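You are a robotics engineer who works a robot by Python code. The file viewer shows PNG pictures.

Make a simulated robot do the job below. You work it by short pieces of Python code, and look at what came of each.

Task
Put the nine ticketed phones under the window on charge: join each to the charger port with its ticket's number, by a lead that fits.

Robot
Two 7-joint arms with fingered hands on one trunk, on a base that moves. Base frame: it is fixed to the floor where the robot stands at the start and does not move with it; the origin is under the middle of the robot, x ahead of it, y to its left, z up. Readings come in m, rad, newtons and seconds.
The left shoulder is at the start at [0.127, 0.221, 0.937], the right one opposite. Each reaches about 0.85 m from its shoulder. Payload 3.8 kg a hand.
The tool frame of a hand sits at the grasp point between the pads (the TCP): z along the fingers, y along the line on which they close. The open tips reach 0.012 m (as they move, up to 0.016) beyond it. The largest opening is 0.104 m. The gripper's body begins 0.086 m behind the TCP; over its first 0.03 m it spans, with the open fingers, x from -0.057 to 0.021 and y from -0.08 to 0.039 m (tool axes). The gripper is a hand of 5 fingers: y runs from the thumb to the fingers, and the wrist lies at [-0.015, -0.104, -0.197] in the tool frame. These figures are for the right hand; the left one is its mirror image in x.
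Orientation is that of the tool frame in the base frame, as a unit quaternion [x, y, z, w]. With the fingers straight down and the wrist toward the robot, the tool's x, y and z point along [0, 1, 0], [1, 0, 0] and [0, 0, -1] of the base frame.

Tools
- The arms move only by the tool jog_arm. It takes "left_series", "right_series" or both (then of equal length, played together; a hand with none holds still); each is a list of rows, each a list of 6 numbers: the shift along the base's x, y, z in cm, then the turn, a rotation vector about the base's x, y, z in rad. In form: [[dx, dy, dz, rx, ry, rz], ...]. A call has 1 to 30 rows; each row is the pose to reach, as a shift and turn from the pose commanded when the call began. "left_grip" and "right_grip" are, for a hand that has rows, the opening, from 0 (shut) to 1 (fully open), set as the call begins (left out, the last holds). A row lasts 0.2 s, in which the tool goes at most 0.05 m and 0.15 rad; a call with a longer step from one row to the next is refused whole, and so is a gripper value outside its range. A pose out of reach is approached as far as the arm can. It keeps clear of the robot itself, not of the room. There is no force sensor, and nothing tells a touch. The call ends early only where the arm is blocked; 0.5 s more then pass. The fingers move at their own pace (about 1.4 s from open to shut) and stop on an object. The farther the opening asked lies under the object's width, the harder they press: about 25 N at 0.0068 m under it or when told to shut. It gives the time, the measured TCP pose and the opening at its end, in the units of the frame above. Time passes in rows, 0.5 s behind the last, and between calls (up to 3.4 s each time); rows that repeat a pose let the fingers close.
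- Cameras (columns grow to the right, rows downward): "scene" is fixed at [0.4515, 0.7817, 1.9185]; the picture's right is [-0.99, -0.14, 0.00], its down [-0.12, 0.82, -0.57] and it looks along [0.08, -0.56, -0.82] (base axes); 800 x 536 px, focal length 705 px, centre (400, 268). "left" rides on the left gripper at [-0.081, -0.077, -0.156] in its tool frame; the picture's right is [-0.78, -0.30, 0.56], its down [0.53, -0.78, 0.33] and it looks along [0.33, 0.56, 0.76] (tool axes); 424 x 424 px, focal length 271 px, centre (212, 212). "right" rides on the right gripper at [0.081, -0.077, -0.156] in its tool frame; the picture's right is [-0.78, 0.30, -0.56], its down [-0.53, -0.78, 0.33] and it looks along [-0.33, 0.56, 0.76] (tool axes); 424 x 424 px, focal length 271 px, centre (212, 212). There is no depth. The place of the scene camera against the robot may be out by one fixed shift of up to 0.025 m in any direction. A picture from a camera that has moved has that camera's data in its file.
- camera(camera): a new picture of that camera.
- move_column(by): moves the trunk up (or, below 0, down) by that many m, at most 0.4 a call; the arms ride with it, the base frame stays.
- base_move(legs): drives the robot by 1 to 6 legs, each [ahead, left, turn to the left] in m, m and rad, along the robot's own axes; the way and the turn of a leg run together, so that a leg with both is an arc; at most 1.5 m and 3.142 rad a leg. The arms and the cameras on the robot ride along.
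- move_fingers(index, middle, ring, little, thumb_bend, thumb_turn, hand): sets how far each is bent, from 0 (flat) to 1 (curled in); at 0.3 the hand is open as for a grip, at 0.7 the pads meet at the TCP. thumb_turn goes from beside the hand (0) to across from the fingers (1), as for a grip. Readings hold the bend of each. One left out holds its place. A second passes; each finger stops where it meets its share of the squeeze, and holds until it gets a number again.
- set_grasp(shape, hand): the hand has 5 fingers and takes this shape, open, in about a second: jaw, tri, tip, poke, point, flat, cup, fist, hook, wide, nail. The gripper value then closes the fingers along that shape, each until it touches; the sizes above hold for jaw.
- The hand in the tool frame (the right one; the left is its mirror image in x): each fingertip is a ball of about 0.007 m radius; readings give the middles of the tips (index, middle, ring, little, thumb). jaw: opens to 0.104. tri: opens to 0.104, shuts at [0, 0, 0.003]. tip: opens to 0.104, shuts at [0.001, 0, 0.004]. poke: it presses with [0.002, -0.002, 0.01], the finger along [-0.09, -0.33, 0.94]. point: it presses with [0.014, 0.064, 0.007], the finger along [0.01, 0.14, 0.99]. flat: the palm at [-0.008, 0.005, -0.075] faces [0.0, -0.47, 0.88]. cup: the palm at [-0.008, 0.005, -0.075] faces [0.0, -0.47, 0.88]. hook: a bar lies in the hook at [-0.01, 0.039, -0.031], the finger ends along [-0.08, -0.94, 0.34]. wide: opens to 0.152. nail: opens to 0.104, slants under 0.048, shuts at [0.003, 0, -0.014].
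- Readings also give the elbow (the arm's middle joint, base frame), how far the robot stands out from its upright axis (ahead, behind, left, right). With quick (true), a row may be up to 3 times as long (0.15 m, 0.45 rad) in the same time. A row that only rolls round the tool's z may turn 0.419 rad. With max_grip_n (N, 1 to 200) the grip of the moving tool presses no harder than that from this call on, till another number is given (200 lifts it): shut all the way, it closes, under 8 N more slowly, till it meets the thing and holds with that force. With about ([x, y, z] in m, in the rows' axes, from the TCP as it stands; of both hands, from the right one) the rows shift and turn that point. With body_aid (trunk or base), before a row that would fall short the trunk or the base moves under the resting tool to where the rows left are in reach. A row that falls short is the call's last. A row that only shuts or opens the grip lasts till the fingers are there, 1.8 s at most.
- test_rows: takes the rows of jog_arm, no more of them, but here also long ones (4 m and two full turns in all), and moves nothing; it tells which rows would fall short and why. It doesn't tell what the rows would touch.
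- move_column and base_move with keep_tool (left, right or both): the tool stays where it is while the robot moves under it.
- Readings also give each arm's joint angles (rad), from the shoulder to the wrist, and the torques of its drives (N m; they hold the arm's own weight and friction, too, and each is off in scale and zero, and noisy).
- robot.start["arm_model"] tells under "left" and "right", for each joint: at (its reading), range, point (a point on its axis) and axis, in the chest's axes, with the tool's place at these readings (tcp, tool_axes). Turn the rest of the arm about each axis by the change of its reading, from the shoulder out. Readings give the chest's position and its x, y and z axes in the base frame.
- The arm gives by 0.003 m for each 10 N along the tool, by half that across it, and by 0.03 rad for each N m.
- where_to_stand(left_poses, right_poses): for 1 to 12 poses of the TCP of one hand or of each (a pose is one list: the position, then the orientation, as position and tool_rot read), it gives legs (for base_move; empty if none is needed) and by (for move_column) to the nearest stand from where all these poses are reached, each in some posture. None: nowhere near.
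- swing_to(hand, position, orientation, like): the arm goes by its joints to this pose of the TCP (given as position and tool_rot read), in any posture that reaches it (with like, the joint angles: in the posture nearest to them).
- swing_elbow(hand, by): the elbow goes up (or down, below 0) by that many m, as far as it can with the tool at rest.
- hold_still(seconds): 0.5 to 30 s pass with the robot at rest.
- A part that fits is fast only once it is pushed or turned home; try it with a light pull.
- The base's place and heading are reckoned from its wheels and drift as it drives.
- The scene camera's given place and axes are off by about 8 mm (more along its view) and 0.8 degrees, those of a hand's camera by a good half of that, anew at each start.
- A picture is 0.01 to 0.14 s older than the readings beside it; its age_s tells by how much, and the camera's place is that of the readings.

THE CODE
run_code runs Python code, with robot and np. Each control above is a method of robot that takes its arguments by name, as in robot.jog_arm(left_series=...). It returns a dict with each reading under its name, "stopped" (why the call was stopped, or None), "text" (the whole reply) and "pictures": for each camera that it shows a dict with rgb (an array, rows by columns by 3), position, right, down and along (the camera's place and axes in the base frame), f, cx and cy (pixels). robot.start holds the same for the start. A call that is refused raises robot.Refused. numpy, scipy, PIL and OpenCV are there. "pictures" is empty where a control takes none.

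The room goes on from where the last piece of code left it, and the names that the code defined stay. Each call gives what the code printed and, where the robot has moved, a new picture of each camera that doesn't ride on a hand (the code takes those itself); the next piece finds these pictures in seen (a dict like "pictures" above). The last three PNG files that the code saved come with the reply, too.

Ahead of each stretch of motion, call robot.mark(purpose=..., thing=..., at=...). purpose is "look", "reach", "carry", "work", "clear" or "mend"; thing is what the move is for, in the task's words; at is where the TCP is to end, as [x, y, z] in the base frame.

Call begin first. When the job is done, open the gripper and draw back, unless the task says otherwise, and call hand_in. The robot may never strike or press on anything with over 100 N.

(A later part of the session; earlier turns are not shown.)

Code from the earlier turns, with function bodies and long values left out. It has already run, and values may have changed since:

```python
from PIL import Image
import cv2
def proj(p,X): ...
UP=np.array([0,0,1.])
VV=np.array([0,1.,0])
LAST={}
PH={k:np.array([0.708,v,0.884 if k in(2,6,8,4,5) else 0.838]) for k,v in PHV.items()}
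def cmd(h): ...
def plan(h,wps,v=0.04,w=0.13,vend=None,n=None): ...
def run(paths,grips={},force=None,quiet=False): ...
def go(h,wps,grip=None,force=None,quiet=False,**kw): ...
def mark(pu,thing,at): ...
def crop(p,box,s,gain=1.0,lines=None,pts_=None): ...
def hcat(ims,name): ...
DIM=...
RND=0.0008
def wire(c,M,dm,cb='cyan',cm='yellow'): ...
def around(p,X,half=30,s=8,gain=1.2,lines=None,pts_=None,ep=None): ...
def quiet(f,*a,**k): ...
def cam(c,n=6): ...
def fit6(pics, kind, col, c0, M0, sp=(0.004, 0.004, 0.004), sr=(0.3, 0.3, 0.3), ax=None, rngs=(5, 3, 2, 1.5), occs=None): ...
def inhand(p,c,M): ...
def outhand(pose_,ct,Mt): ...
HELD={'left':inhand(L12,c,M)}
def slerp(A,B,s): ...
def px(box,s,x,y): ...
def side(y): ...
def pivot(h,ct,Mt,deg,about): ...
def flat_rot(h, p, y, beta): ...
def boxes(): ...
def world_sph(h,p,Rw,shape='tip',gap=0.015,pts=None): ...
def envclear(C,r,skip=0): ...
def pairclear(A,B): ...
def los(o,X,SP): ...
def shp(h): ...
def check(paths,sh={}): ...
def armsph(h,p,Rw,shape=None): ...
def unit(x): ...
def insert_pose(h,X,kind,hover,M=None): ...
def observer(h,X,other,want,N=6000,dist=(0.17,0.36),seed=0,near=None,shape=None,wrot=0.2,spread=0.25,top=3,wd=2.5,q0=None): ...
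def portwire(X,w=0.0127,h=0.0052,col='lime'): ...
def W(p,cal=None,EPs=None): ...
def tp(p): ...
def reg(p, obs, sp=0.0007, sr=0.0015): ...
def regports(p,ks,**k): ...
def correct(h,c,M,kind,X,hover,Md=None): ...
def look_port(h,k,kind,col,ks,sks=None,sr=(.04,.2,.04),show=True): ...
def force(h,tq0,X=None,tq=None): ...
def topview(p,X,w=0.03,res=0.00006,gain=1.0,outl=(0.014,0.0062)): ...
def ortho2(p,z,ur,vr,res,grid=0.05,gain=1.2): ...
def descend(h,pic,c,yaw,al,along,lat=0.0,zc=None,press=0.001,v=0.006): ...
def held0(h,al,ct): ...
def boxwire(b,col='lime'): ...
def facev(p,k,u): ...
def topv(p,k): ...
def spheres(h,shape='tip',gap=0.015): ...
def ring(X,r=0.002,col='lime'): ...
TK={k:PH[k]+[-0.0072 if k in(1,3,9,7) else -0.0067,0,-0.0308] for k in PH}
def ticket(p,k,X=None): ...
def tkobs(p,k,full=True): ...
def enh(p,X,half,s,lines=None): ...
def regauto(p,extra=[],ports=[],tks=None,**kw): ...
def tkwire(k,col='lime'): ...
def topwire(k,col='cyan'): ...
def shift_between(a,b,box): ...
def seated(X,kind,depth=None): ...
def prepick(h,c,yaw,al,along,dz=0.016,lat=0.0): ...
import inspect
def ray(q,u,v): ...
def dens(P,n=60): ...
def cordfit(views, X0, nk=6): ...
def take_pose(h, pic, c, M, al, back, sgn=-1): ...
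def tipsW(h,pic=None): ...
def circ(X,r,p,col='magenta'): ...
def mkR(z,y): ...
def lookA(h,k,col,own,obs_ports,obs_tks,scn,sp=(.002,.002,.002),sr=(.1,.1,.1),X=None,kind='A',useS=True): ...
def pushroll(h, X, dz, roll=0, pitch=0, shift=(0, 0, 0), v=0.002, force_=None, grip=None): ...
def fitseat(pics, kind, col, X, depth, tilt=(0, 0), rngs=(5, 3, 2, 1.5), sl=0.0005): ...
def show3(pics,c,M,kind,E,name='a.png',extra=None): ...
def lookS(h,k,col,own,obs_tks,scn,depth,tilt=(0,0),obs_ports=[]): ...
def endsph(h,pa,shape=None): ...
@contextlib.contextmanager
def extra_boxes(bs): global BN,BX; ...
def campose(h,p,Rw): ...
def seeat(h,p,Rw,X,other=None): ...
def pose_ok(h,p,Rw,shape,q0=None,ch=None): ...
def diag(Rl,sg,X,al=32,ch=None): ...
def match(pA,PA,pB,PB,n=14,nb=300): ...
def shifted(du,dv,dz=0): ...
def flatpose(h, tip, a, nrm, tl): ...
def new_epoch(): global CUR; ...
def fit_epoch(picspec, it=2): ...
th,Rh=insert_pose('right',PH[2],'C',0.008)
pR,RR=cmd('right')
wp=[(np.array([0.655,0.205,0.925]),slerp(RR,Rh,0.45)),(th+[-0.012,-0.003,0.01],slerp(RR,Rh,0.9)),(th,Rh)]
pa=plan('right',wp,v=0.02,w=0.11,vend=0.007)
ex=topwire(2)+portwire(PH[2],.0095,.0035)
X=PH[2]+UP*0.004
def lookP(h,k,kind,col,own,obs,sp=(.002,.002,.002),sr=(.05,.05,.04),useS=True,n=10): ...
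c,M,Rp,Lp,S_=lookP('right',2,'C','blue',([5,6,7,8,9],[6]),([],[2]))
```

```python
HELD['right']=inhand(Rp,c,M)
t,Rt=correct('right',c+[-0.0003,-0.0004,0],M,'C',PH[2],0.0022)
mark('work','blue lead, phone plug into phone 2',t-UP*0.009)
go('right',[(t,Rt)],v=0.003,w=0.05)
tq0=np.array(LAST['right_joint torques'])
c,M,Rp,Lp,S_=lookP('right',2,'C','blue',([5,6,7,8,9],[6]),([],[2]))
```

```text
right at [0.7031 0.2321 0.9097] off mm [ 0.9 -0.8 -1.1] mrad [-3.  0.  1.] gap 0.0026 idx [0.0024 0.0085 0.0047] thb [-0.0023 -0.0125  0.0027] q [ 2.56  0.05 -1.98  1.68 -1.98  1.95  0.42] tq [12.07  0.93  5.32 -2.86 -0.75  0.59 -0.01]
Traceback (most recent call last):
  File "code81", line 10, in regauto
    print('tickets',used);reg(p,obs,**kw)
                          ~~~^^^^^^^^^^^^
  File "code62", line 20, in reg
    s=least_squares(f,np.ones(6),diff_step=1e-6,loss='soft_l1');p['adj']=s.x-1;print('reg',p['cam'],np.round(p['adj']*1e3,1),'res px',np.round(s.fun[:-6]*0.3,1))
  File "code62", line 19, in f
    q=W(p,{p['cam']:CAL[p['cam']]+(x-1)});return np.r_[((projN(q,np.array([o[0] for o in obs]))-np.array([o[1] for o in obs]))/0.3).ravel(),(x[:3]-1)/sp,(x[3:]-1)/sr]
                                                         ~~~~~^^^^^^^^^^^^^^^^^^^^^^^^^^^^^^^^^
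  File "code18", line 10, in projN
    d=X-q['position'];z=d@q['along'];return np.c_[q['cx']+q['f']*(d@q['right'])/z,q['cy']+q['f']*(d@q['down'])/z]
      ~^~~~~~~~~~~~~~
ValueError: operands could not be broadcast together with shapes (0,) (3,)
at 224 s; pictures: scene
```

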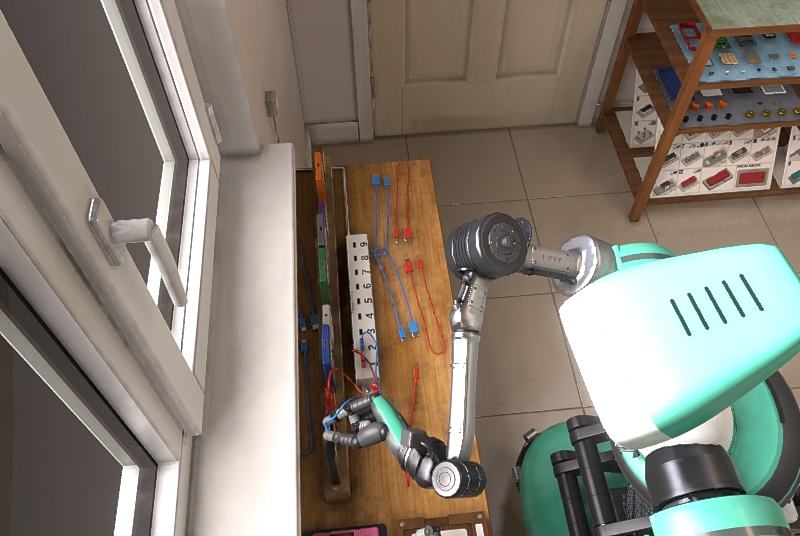

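```python
def follow(p,ref,X,half=22):
    # same viewpoint as ref: take its geometry, shifted by the image shift of a static patch
    u,v=np.round(proj(W(ref),X)).astype(int);sl=(slice(max(v-half,0),v+half),slice(max(u-half,0),u+half))
    a=np.asarray(ref['rgb'],np.float32)[sl].mean(2);b=np.asarray(p['rgb'],np.float32)[sl].mean(2);Wm=np.eye(2,3,dtype=np.float32)
    try: cc,Wm=cv2.findTransformECC(a,b,Wm,cv2.MOTION_TRANSLATION,(3,60,1e-5),None,3)
    except Exception as e: cc=-1
    for k in('position','right','down','along','pose','ep','adj'):
        if k in ref: p[k]=ref[k]
    p['cx']=ref['cx']+float(Wm[0,2]);p['cy']=ref['cy']+float(Wm[1,2]);print('follow cc %.3f shift'%cc,np.round(Wm[:,2],2))
OREF=Lp
def lookP(h,k,kind,col,own,sp=(.002,.002,.002),sr=(.04,.04,.03),useS=True,n=10,Xref=None):
    o='left' if h=='right' else 'right';P=cam(h,n);O=cam(o,n);S_=cam('scene');X=PH[k]
    if own: quiet(regauto,P,ports=own[0],tks=own[1])
    follow(O,OREF,TK[k] if Xref is None else Xref);pics=[O,P]+([S_] if useS else [])
    c,M,E,x=fit6(pics,kind,col,*outhand(tp(P),*HELD[h]),sp=sp,sr=sr,rngs=(3,2,1.5));dm=DIM[kind];ct,Mt=inhand(P,c,M)
    print('in hand',ct,'alpha %.1f'%np.degrees(np.arcsin(Mt[2,0])),'axis',M[:,0],'n',M[:,2],'tip mm',np.round(1e3*(c+M[:,0]*(dm['L']/2+dm['ml'])-X),1),'n edge',[len(e) for e in E])
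    ex=portwire(X,.0112,.006) if kind=='C' else ring(X)
    Xc=c+M[:,0]*0.008;V=[(O,20,15,E[0]),(P,25,12,E[1]),(S_,12,25,E[2] if useS else None)]
    top=[around(p,Xc,hf,s,1.6,wire(c,M,dm)+ex,None,e) for p,hf,s,e in V];bot=[around(p,Xc,hf,s,1.7) for p,hf,s,e in V]
    im=Image.new('RGB',(sum(i.width for i in top),2*top[0].height));x0=0
    for a,b in zip(top,bot): im.paste(a,(x0,0));im.paste(b,(x0,top[0].height));x0+=a.width
    im.save('a.png');return c,M,P,O,S_
c,M,Rp,Lp,S_=lookP('right',2,'C','blue',([5,6,7,8,9],[6]))
```

```text
follow cc 0.998 shift [0.01 0.05]
in hand [-0.0042 -0.002   0.0042] alpha 21.4 axis [-0.0225  0.0258 -0.9994] n [-0.9997 -0.0095  0.0223] tip mm [ 0.3 -0.1  1.9] n edge [10, 36, 8]
at 224 s; pictures: a.png
```

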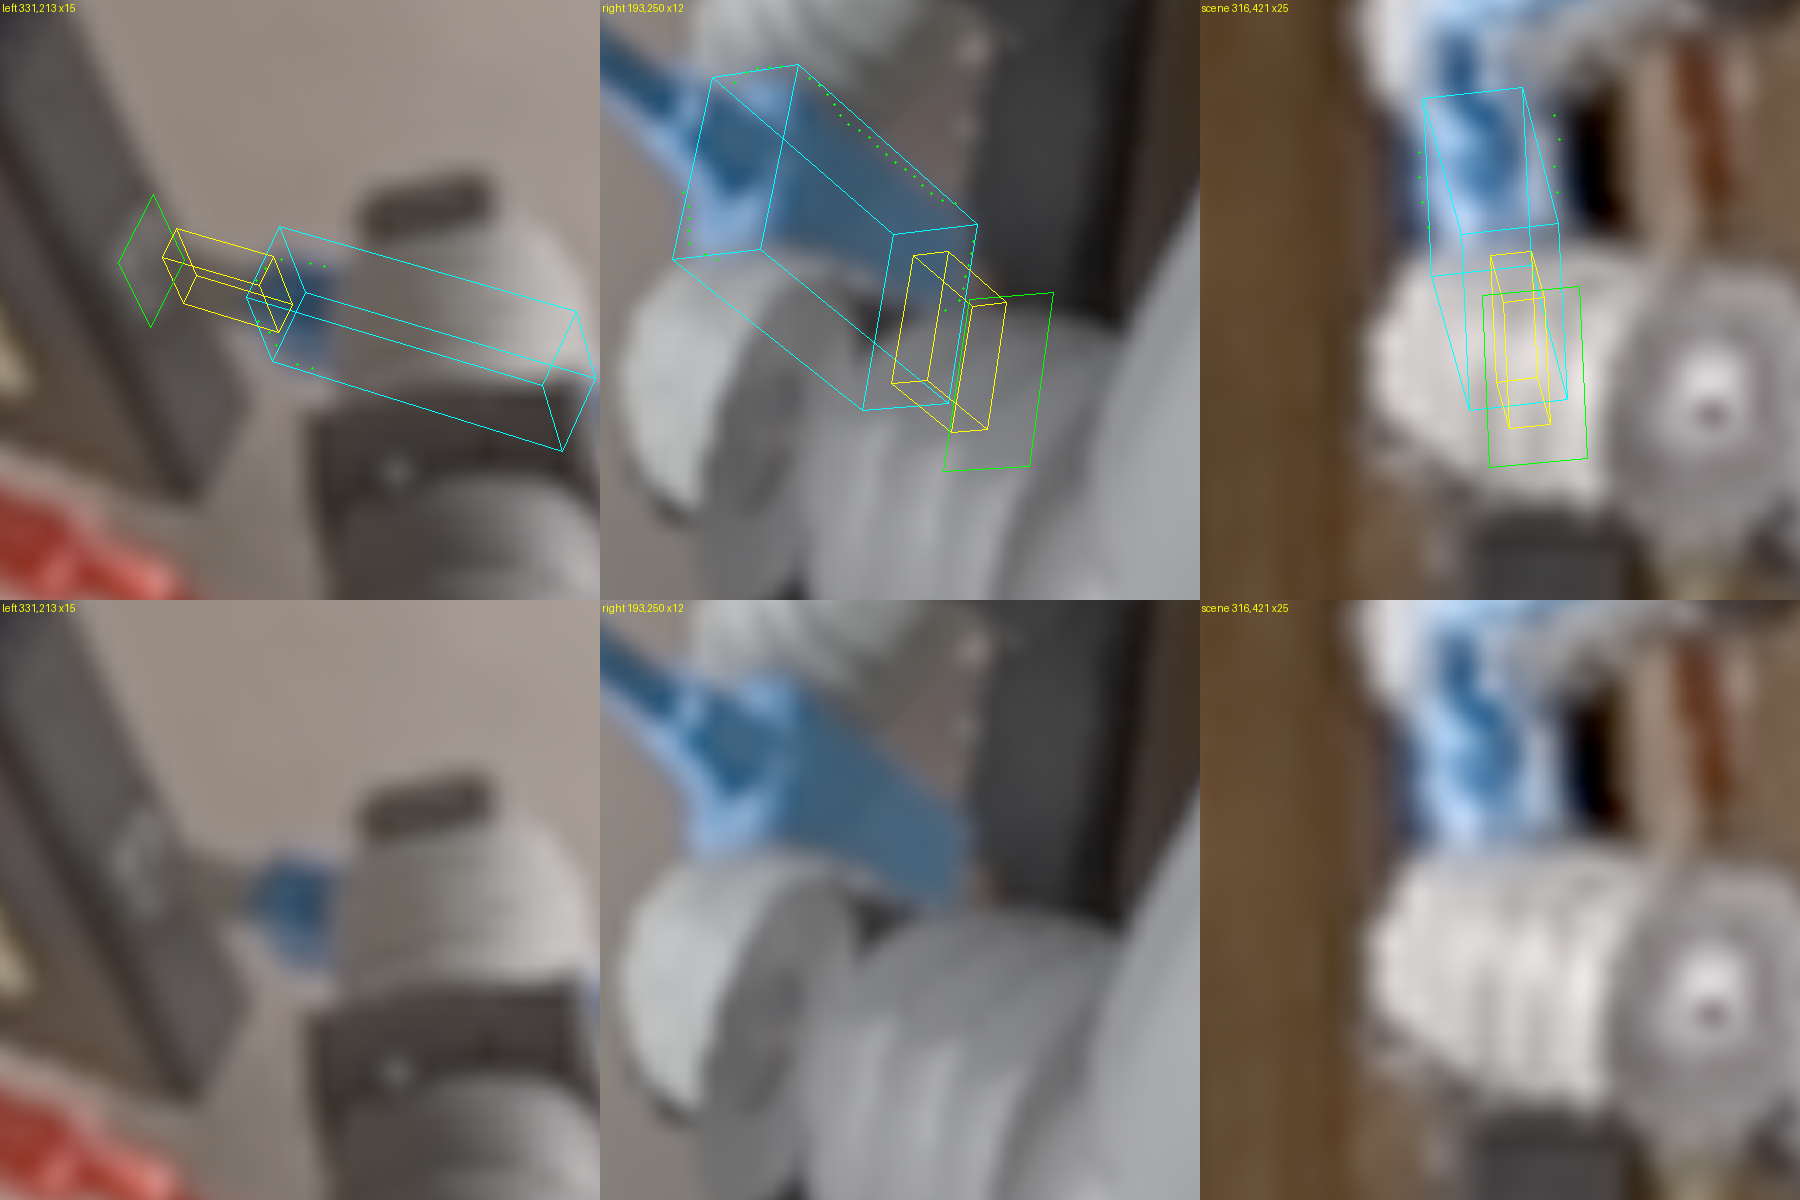

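```python
HELD['right']=inhand(Rp,c,M)
pushroll('right',PH[2],0.005,shift=(0.0,0,0),v=0.0017)
print(force('right',tq0,PH[2]+UP*0.015))
c,M,Rp,Lp,S_=lookP('right',2,'C','blue',([5,6,7,8,9],[6]))
```

```text
right at [0.7017 0.2324 0.9066] off mm [-0.5 -0.6  0.8] mrad [-1. -5.  0.] gap 0.0027 idx [0.0024 0.0085 0.0047] thb [-0.0018 -0.0123  0.0024] q [ 2.56  0.05 -1.98  1.68 -1.98  1.95  0.43] tq [ 9.99  0.46  4.57 -2.01  0.05  0.07 -0.19]
(array([ 0.1, -0.2,  4.3]), array([ 0.12,  0.08,  0.01, -0.  ,  0.03, -0.02, -0.01]))
follow cc 0.989 shift [-0.1  -0.36]
in hand [-0.0033 -0.0016  0.0048] alpha 22.0 axis [-0.005  0.045 -0.999] n [-0.9995 -0.0323  0.0036] tip mm [ 1.2 -0.3 -0.4] n edge [11, 37, 8]
at 225 s; pictures: scene, a.png
```

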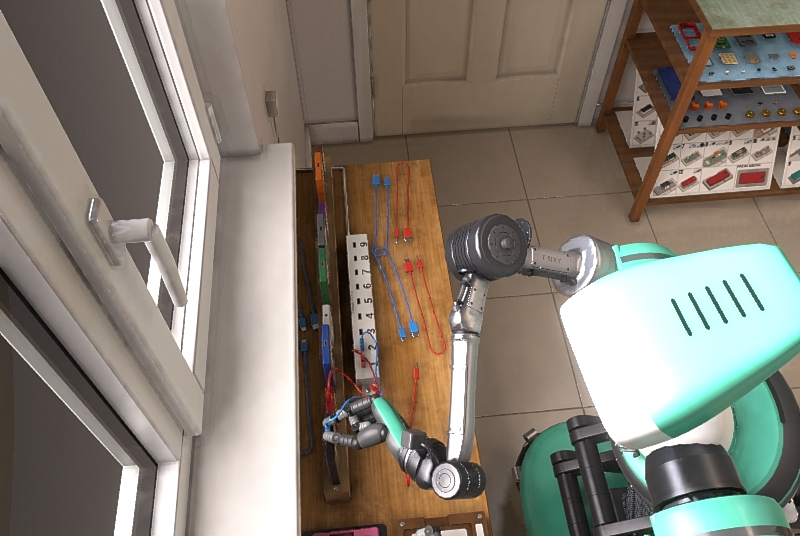

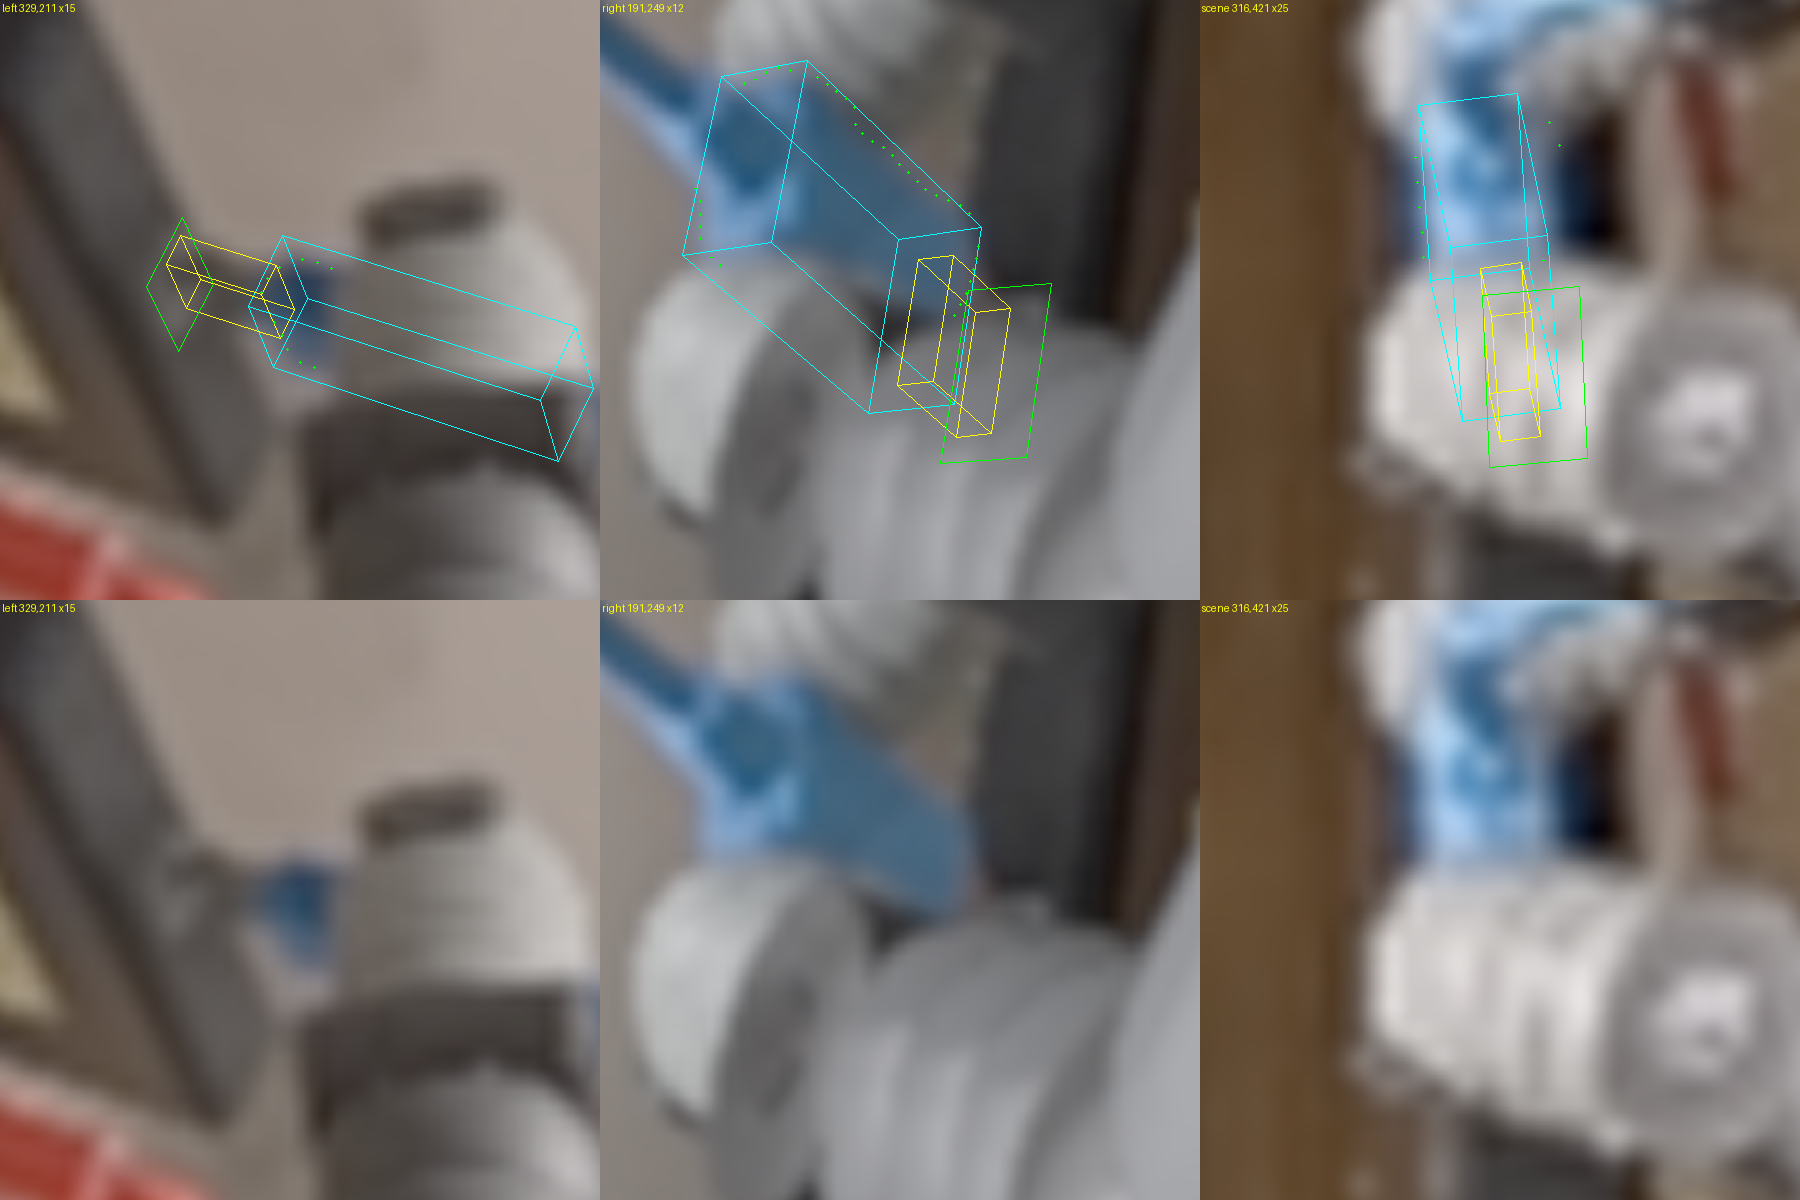

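```python
HELD['right']=inhand(Rp,c,M)
t,Rt=cmd('right');d=np.array([-0.0014,0.0002,0])
run({'right':[(t+UP*0.0035,Rt),(t+UP*0.0036+d,Rt),(t+UP*0.0022+d,Rt),(t+UP*0.0008+d,Rt),(t+d-UP*0.0005,Rt)]})
print(force('right',tq0,PH[2]+UP*0.015))
c,M,Rp,Lp,S_=lookP('right',2,'C','blue',([5,6,7,8,9],[6]))
```

```text
right at [0.7023 0.2322 0.9051] off mm [ 1.5 -0.9 -0.2] mrad [-1. -5.  0.] gap 0.0027 idx [0.0024 0.0085 0.0047] thb [-0.0018 -0.0123  0.0024] q [ 2.56  0.05 -1.98  1.69 -1.98  1.95  0.43] tq [ 9.88  0.49  4.53 -1.4   0.06  0.19 -0.19]
(array([ 1.2, -0. ,  4.3]), array([ 0.04,  0.24, -0.1 ,  0.37, -0.1 , -0.02,  0.  ]))
follow cc 0.993 shift [-0.05 -0.3 ]
in hand [-0.0029 -0.0019  0.0045] alpha 23.4 axis [ 0.0205  0.0575 -0.9981] n [-0.9982 -0.0556 -0.0237] tip mm [ 1.3  0.3 -0.2] n edge [10, 38, 8]
at 226 s; pictures: scene, a.png
```

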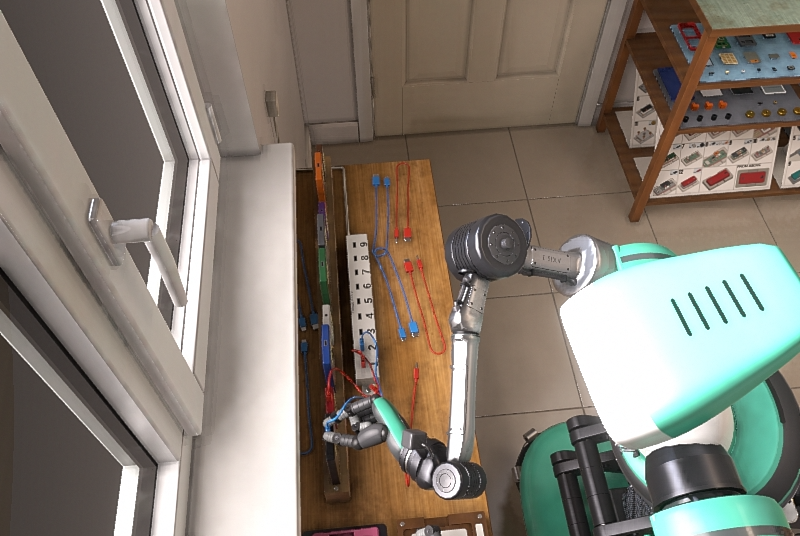

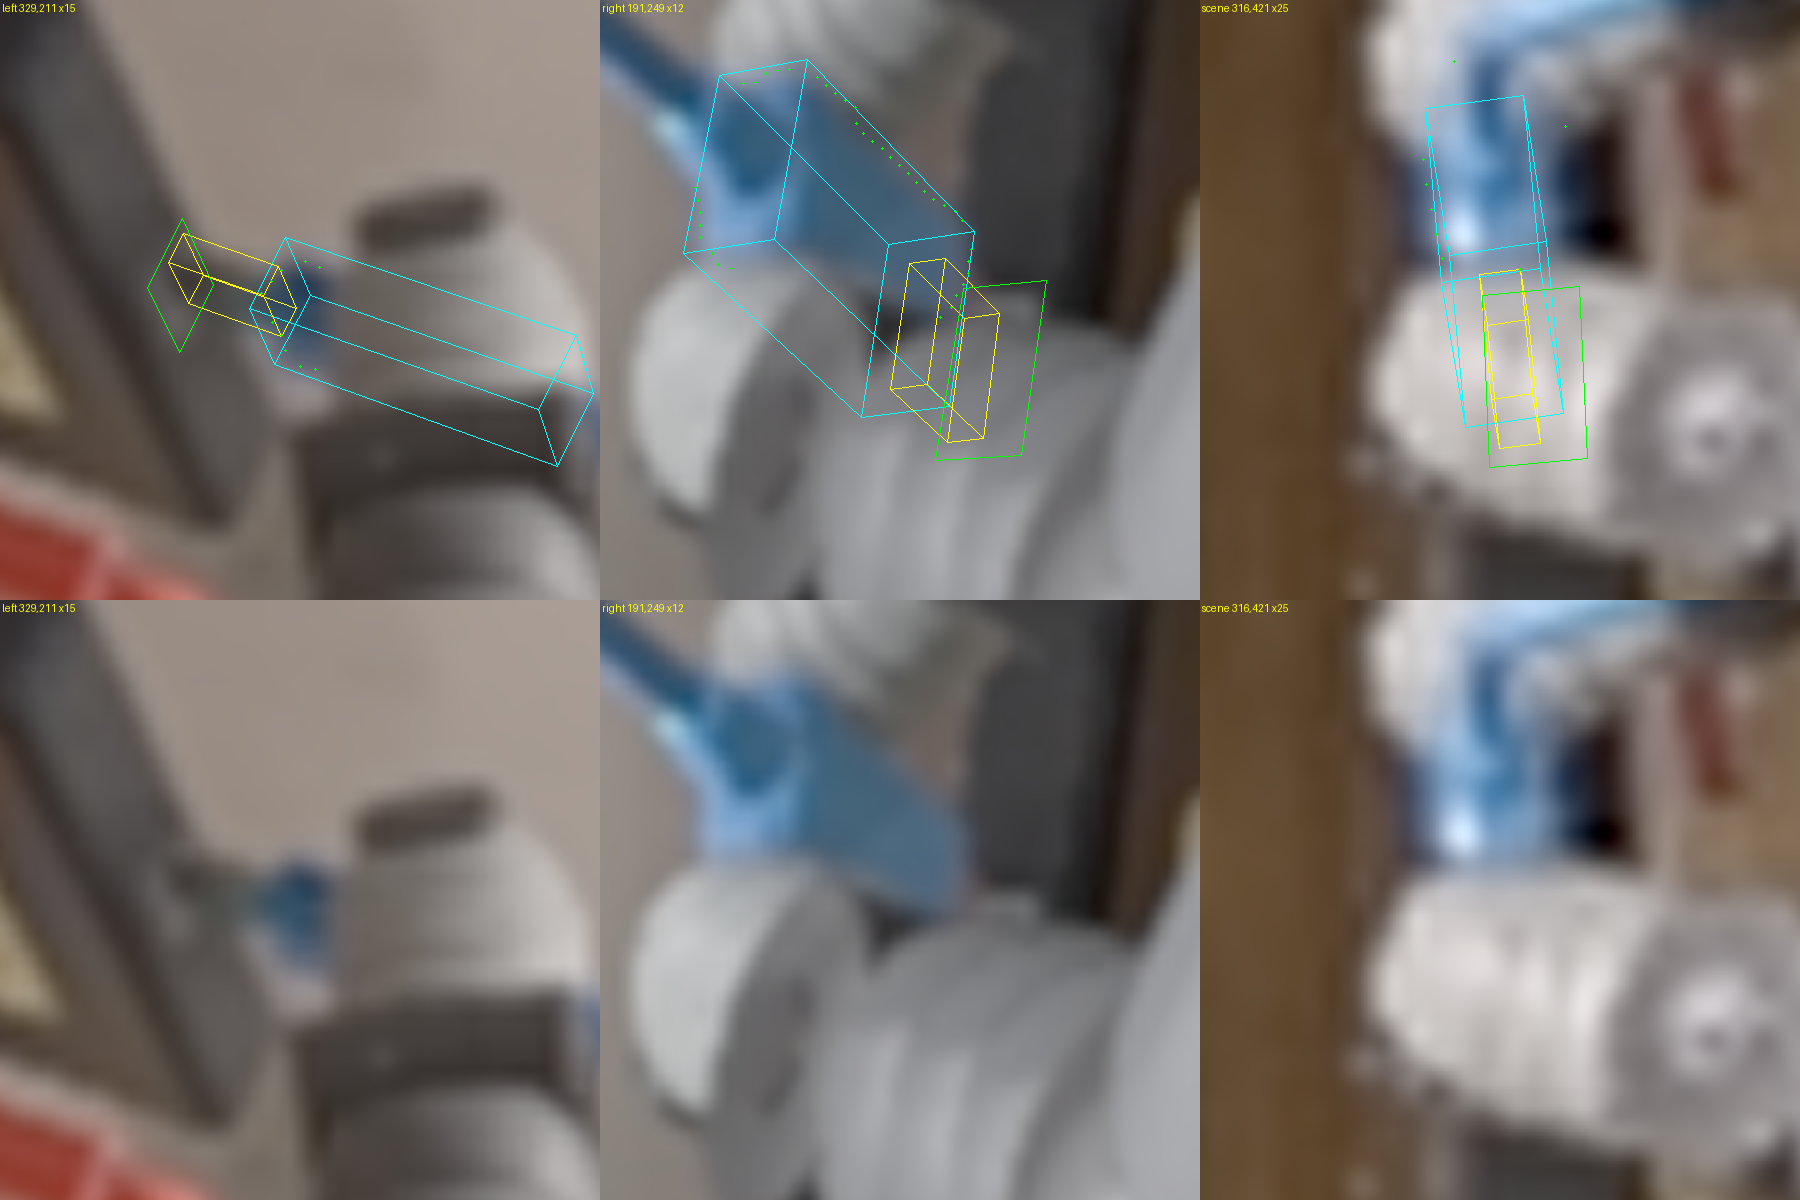

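```python
HELD['right']=inhand(Rp,c,M)
t,Rt=cmd('right');d=np.array([-0.0008,0.0,0])
run({'right':[(t+UP*0.003,Rt),(t+UP*0.0055+d,Rt),(t+UP*0.0042+d,Rt)]})
print(force('right',tq0,PH[2]+UP*0.015))
c,M,Rp,Lp,S_=lookP('right',2,'C','blue',([5,6,7,8,9],[6]),n=16)
```

```text
right at [0.7022 0.233  0.9082] off mm [ 2.3 -0.1 -1.3] mrad [-0. -2.  3.] gap 0.0024 idx [0.0024 0.0085 0.0047] thb [-0.0018 -0.0123  0.0024] q [ 2.56  0.05 -1.98  1.68 -1.98  1.95  0.42] tq [12.93  1.99  5.94 -2.85 -0.66  0.65 -0.06]
(array([ 0.9,  0.1, -0.9]), array([ 0.41,  1.06,  0.38,  0.01,  0.15, -0.13, -0.08]))
follow cc 0.994 shift [ 0.03 -0.22]
in hand [-0.0041 -0.0016  0.0046] alpha 20.6 axis [-0.0311  0.0563 -0.9979] n [-0.997  -0.0727  0.0269] tip mm [0.1 0.5 0.3] n edge [12, 36, 5]
at 227 s; pictures: scene, a.png
```

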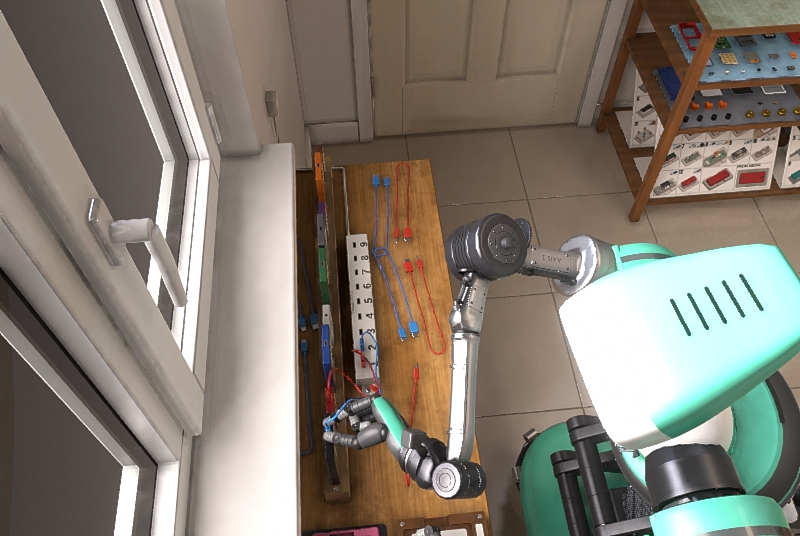

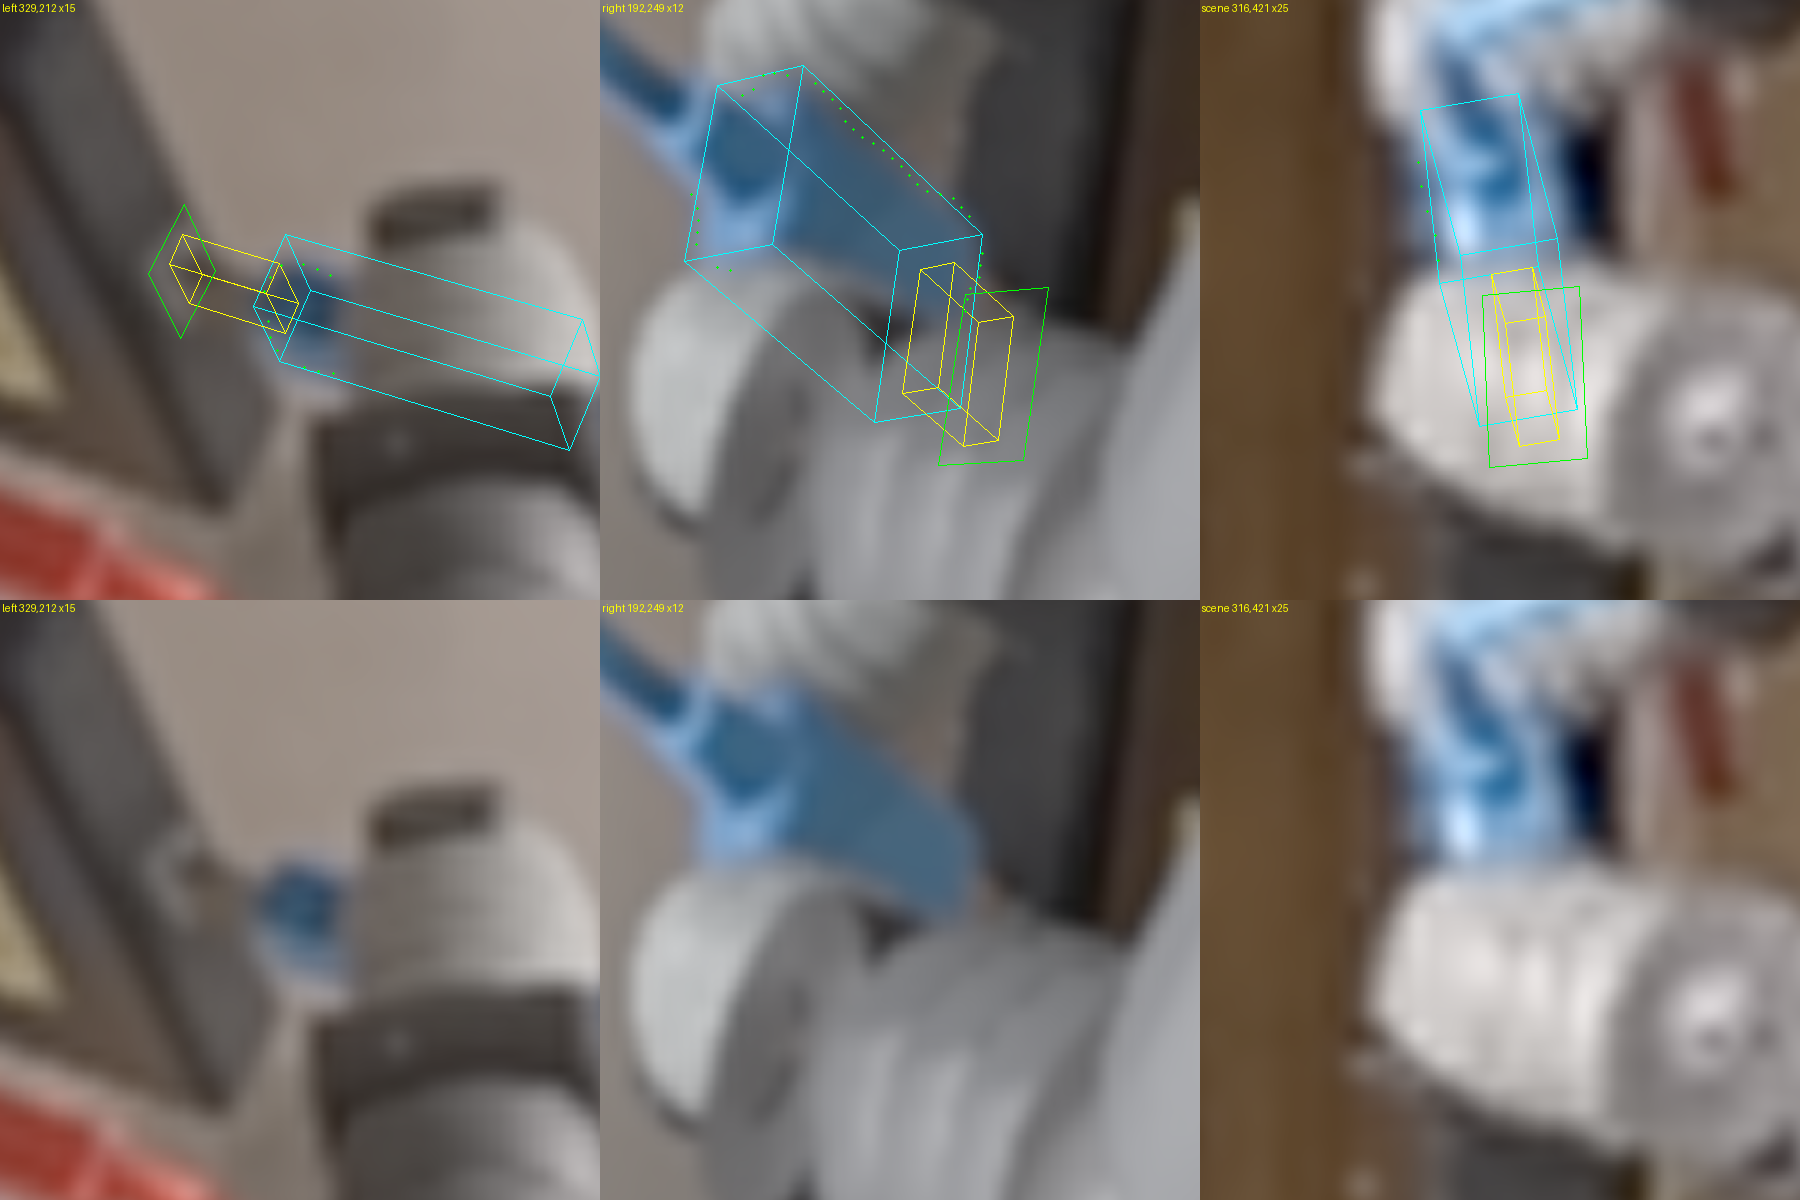

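```python
pushroll('right',PH[2],0.0052,shift=(0.0,-0.0002,0),v=0.0017)
print(force('right',tq0,PH[2]+UP*0.015))
c,M,Rp,Lp,S_=lookP('right',2,'C','blue',([5,6,7,8,9],[6]))
```

```text
right at [0.7015 0.2325 0.906 ] off mm [ 1.6 -0.4  1.7] mrad [ 2. -4.  0.] gap 0.0028 idx [0.0024 0.0085 0.0047] thb [-0.0003 -0.0119  0.0031] q [ 2.56  0.05 -1.98  1.69 -1.98  1.95  0.44] tq [ 9.8   0.53  4.59 -1.66  0.09  0.24 -0.19]
(array([1.2, 0.1, 4.2]), array([-0.09,  0.18,  0.01,  0.17, -0.06,  0.  , -0.  ]))
follow cc 0.992 shift [ 0.05 -0.29]
in hand [-0.0028 -0.002   0.0043] alpha 21.8 axis [-0.0063  0.0718 -0.9974] n [-0.9989 -0.0459  0.003 ] tip mm [0.1 0.1 0.1] n edge [10, 35, 10]
at 228 s; pictures: scene, a.png
```

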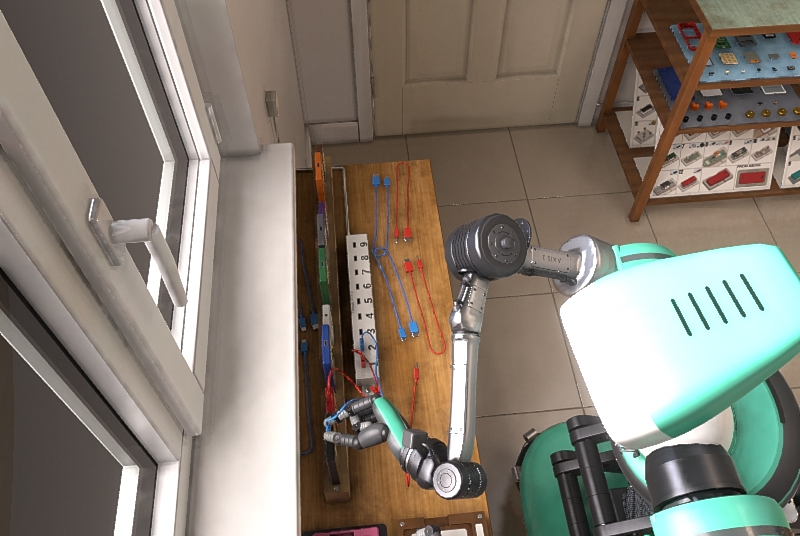

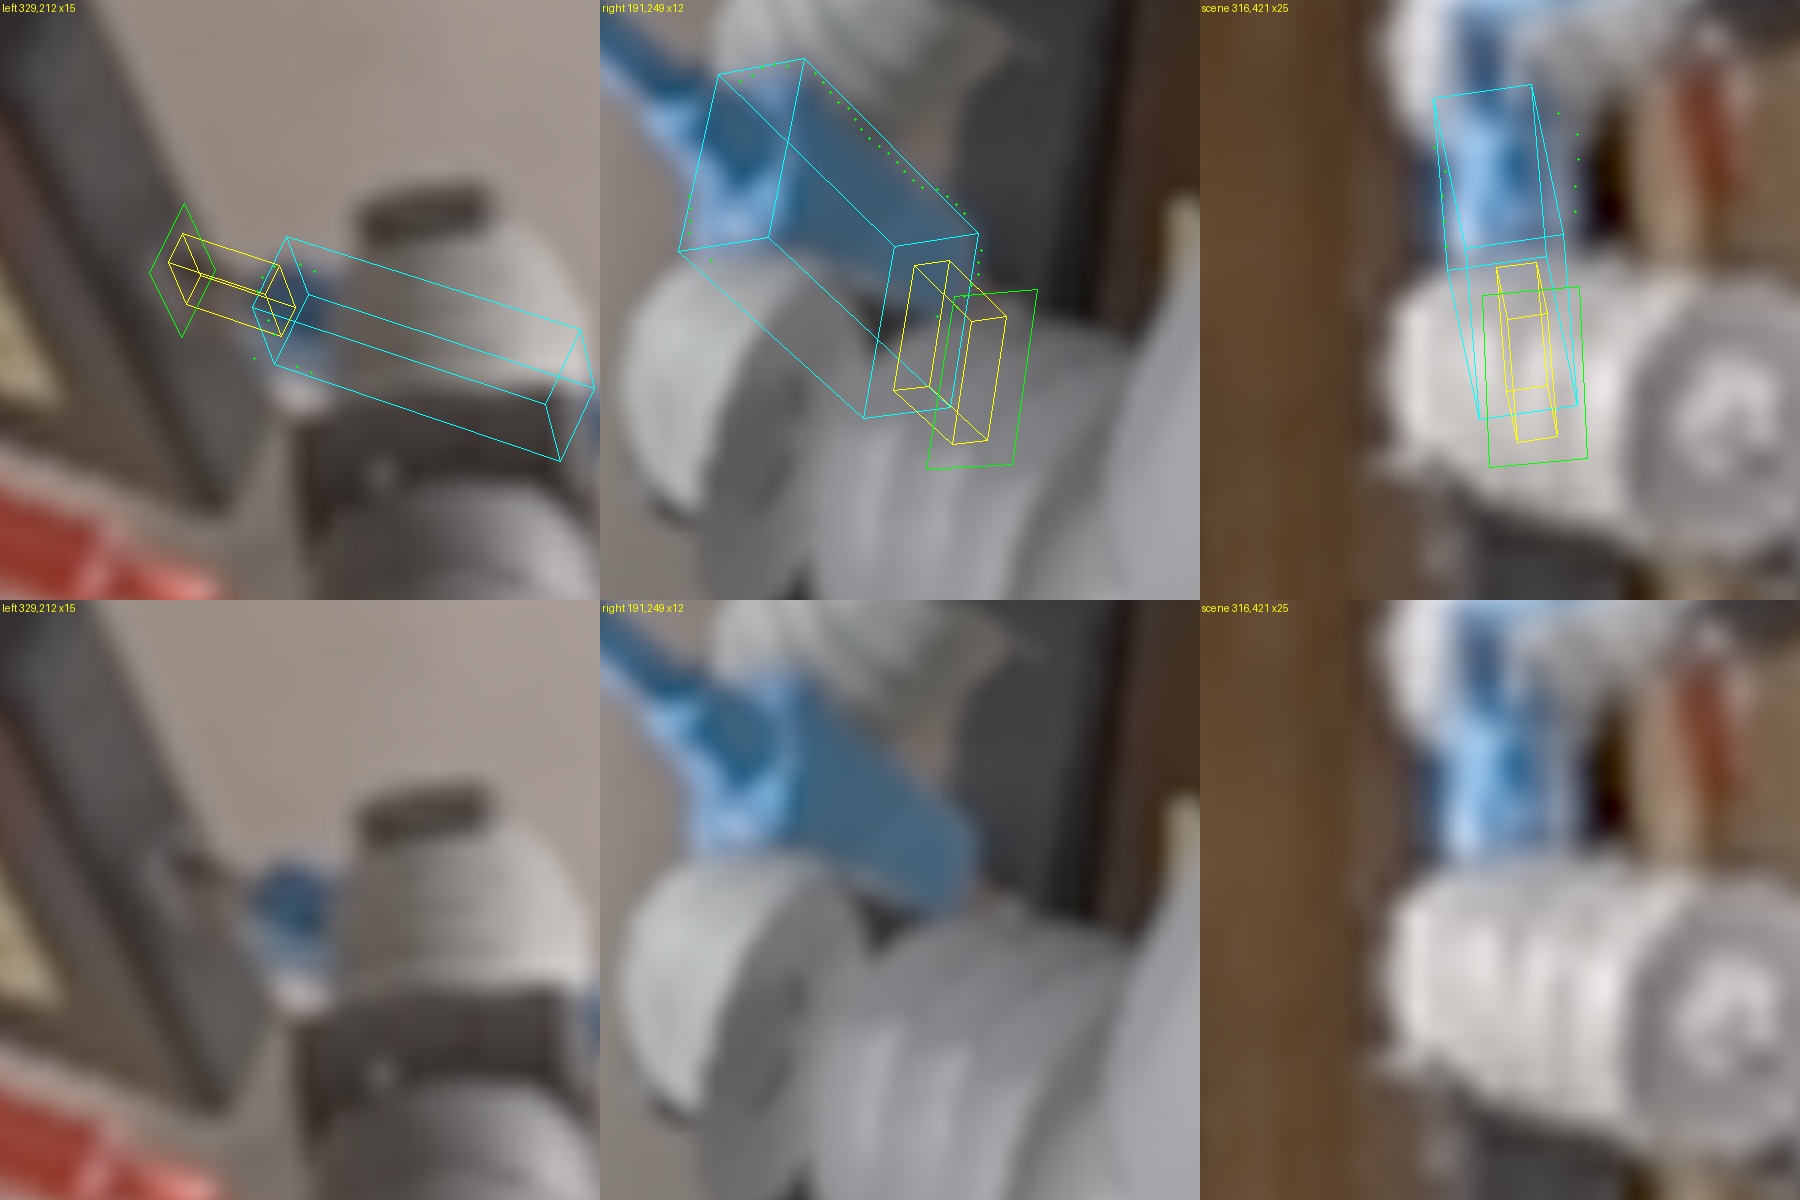

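```python
print(RND)
Rq=cam('right',30);Lq=cam('left',30);quiet(regauto,Rq,ports=[5,6,7,8,9],tks=[6]);follow(Lq,OREF,TK[2])
def enh2(p,X,half,s,lines=None,lo=None,hi=None,sharp=1.0):
    a=np.asarray(p['rgb'],np.float32);b=a+sharp*(a-cv2.GaussianBlur(a,(0,0),1.2));u,v=np.round(proj(W(p),X)).astype(int);g=b[v-half:v+half,u-half:u+half].mean(2)
    l_,h_=np.percentile(g,[2,92]);l_=l_ if lo is None else lo;h_=h_ if hi is None else hi
    q=dict(p,rgb=np.clip((b-l_)/(h_-l_)*235+10,0,255));return around(q,X,half,s,1.0,lines)
ex=portwire(PH[2],.0112,.006)+portwire(PH[2],.009,.0032)
w_=[l for l in wire(c,M,DIM['C']) if l[2]=='yellow']
X=PH[2]+UP*0.003-VV*0.002
hcat([enh2(Rq,X,12,32,ex+w_),enh2(Lq,PH[2]+UP*0.003,12,32,ex+w_)],'a.png');hcat([enh2(Rq,X,12,32),enh2(Lq,PH[2]+UP*0.003,12,32)],'b.png')
```

```text
0.0008
follow cc 0.992 shift [ 0.05 -0.29]
at 228 s; pictures: a.png, b.png
```

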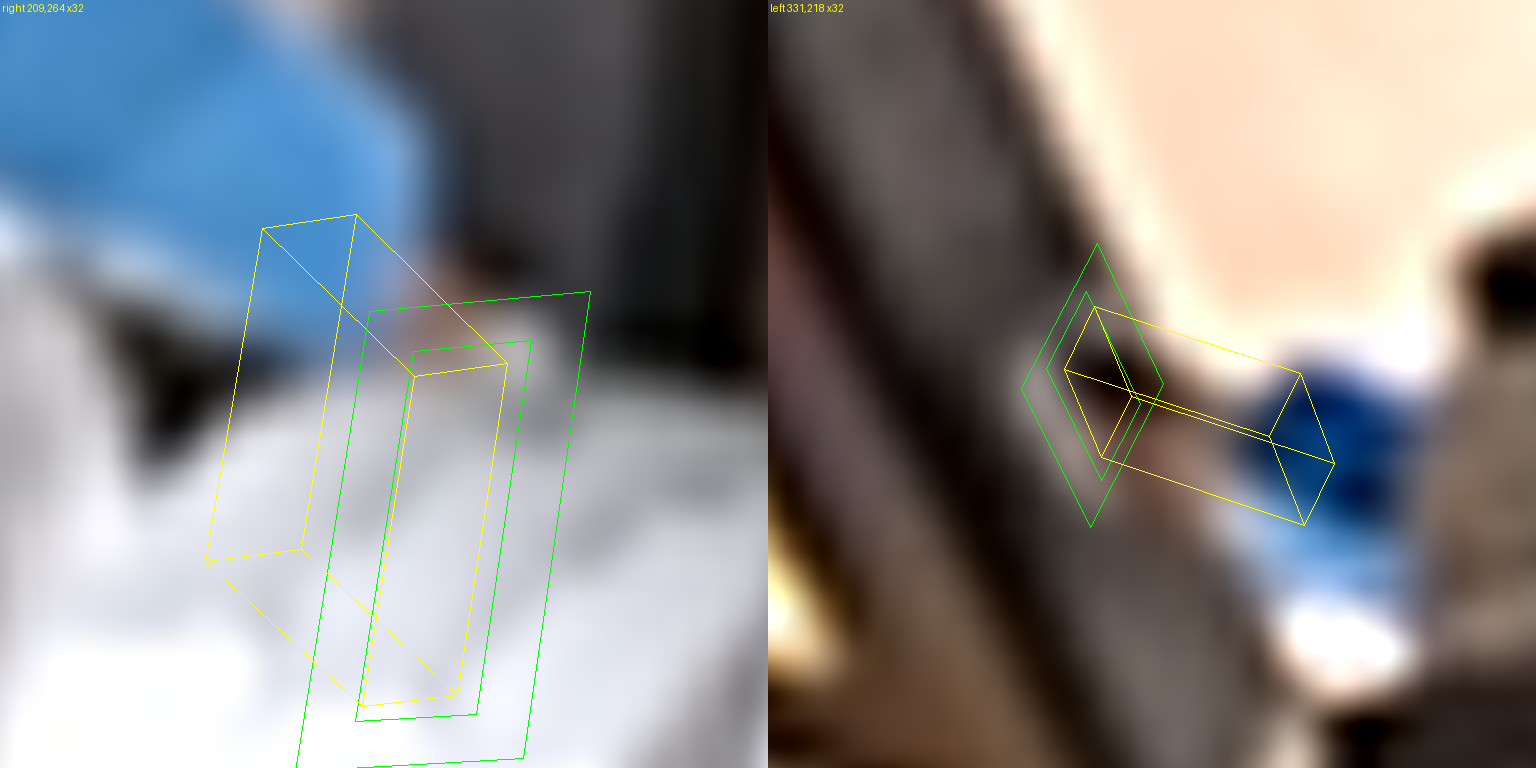

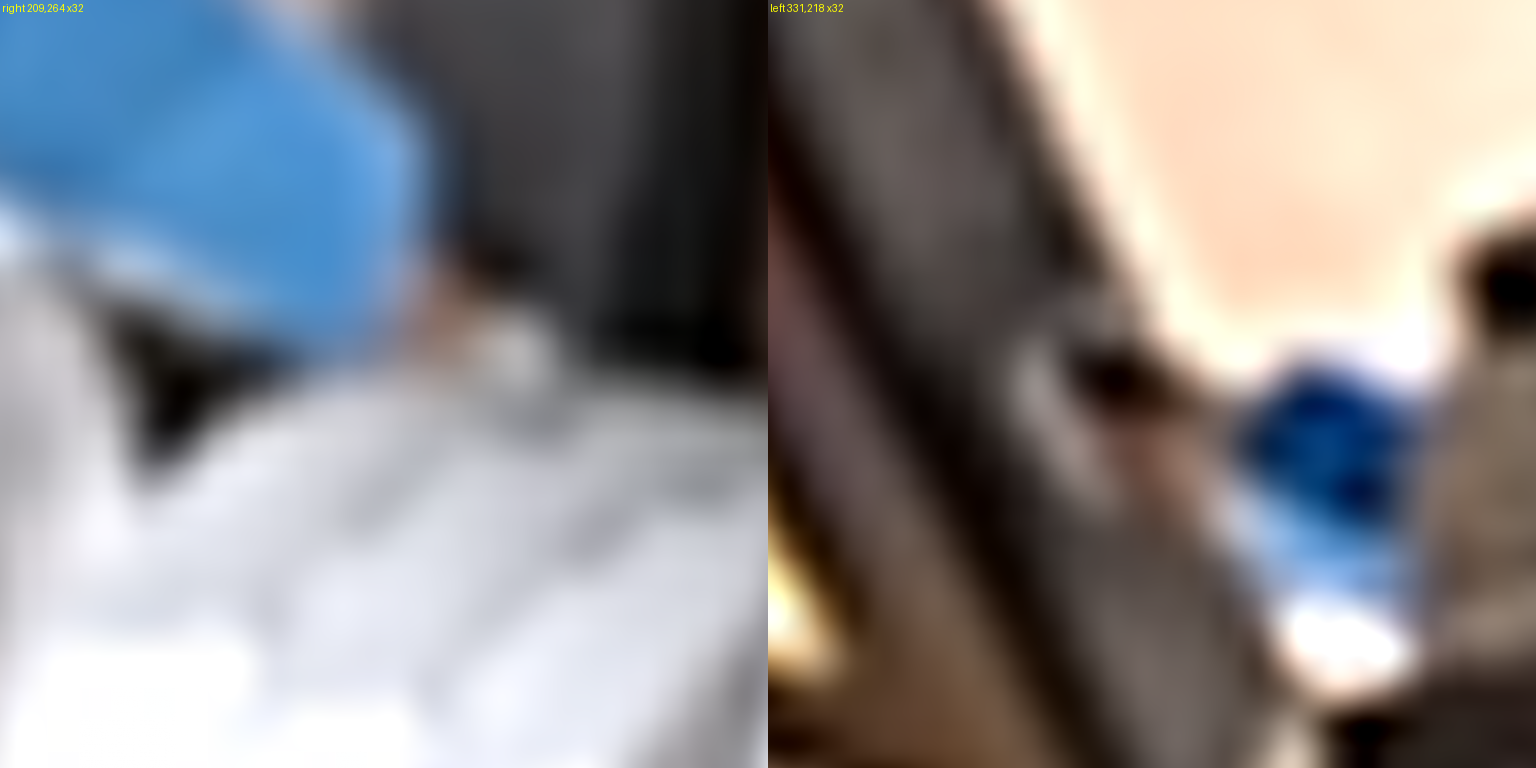

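```python
t,Rt=cmd('right');d=np.array([0.0002,0.0016,0])
run({'right':[(t+UP*0.0035,Rt),(t+UP*0.0058+d*0.6,Rt),(t+UP*0.005+d,Rt),(t+UP*0.003+d,Rt),(t+UP*0.0015+d,Rt),(t+d,Rt)]})
print(force('right',tq0,PH[2]+UP*0.015))
c,M,Rp,Lp,S_=lookP('right',2,'C','blue',([5,6,7,8,9],[6]),n=16)
w_=[l for l in wire(c,M,DIM['C']) if l[2]=='yellow']
hcat([enh2(Rp,X,12,32,ex+w_),enh2(Lp,PH[2]+UP*0.003,12,32,ex+w_)],'b.png')
```

```text
right at [0.7029 0.2334 0.9045] off mm [ 2.8 -1.1  0.2] mrad [-1. -3.  5.] gap 0.0028 idx [0.0024 0.0085 0.0047] thb [-0.0003 -0.0119  0.0031] q [ 2.55  0.04 -1.98  1.68 -1.98  1.95  0.43] tq [10.13  0.57  4.7  -2.    0.01  0.19 -0.18]
(array([ 0.5, -0. ,  3.9]), array([ 0.03,  0.15,  0.05,  0.02,  0.01, -0.01, -0.02]))
follow cc 0.990 shift [-0.12 -0.34]
in hand [-0.0024 -0.0023  0.0034] alpha 18.8 axis [-0.0617  0.0609 -0.9962] n [-0.9958 -0.0712  0.0574] tip mm [-0.8  1.6 -0.7] n edge [11, 36, 9]
at 230 s; pictures: scene, a.png, b.png
```

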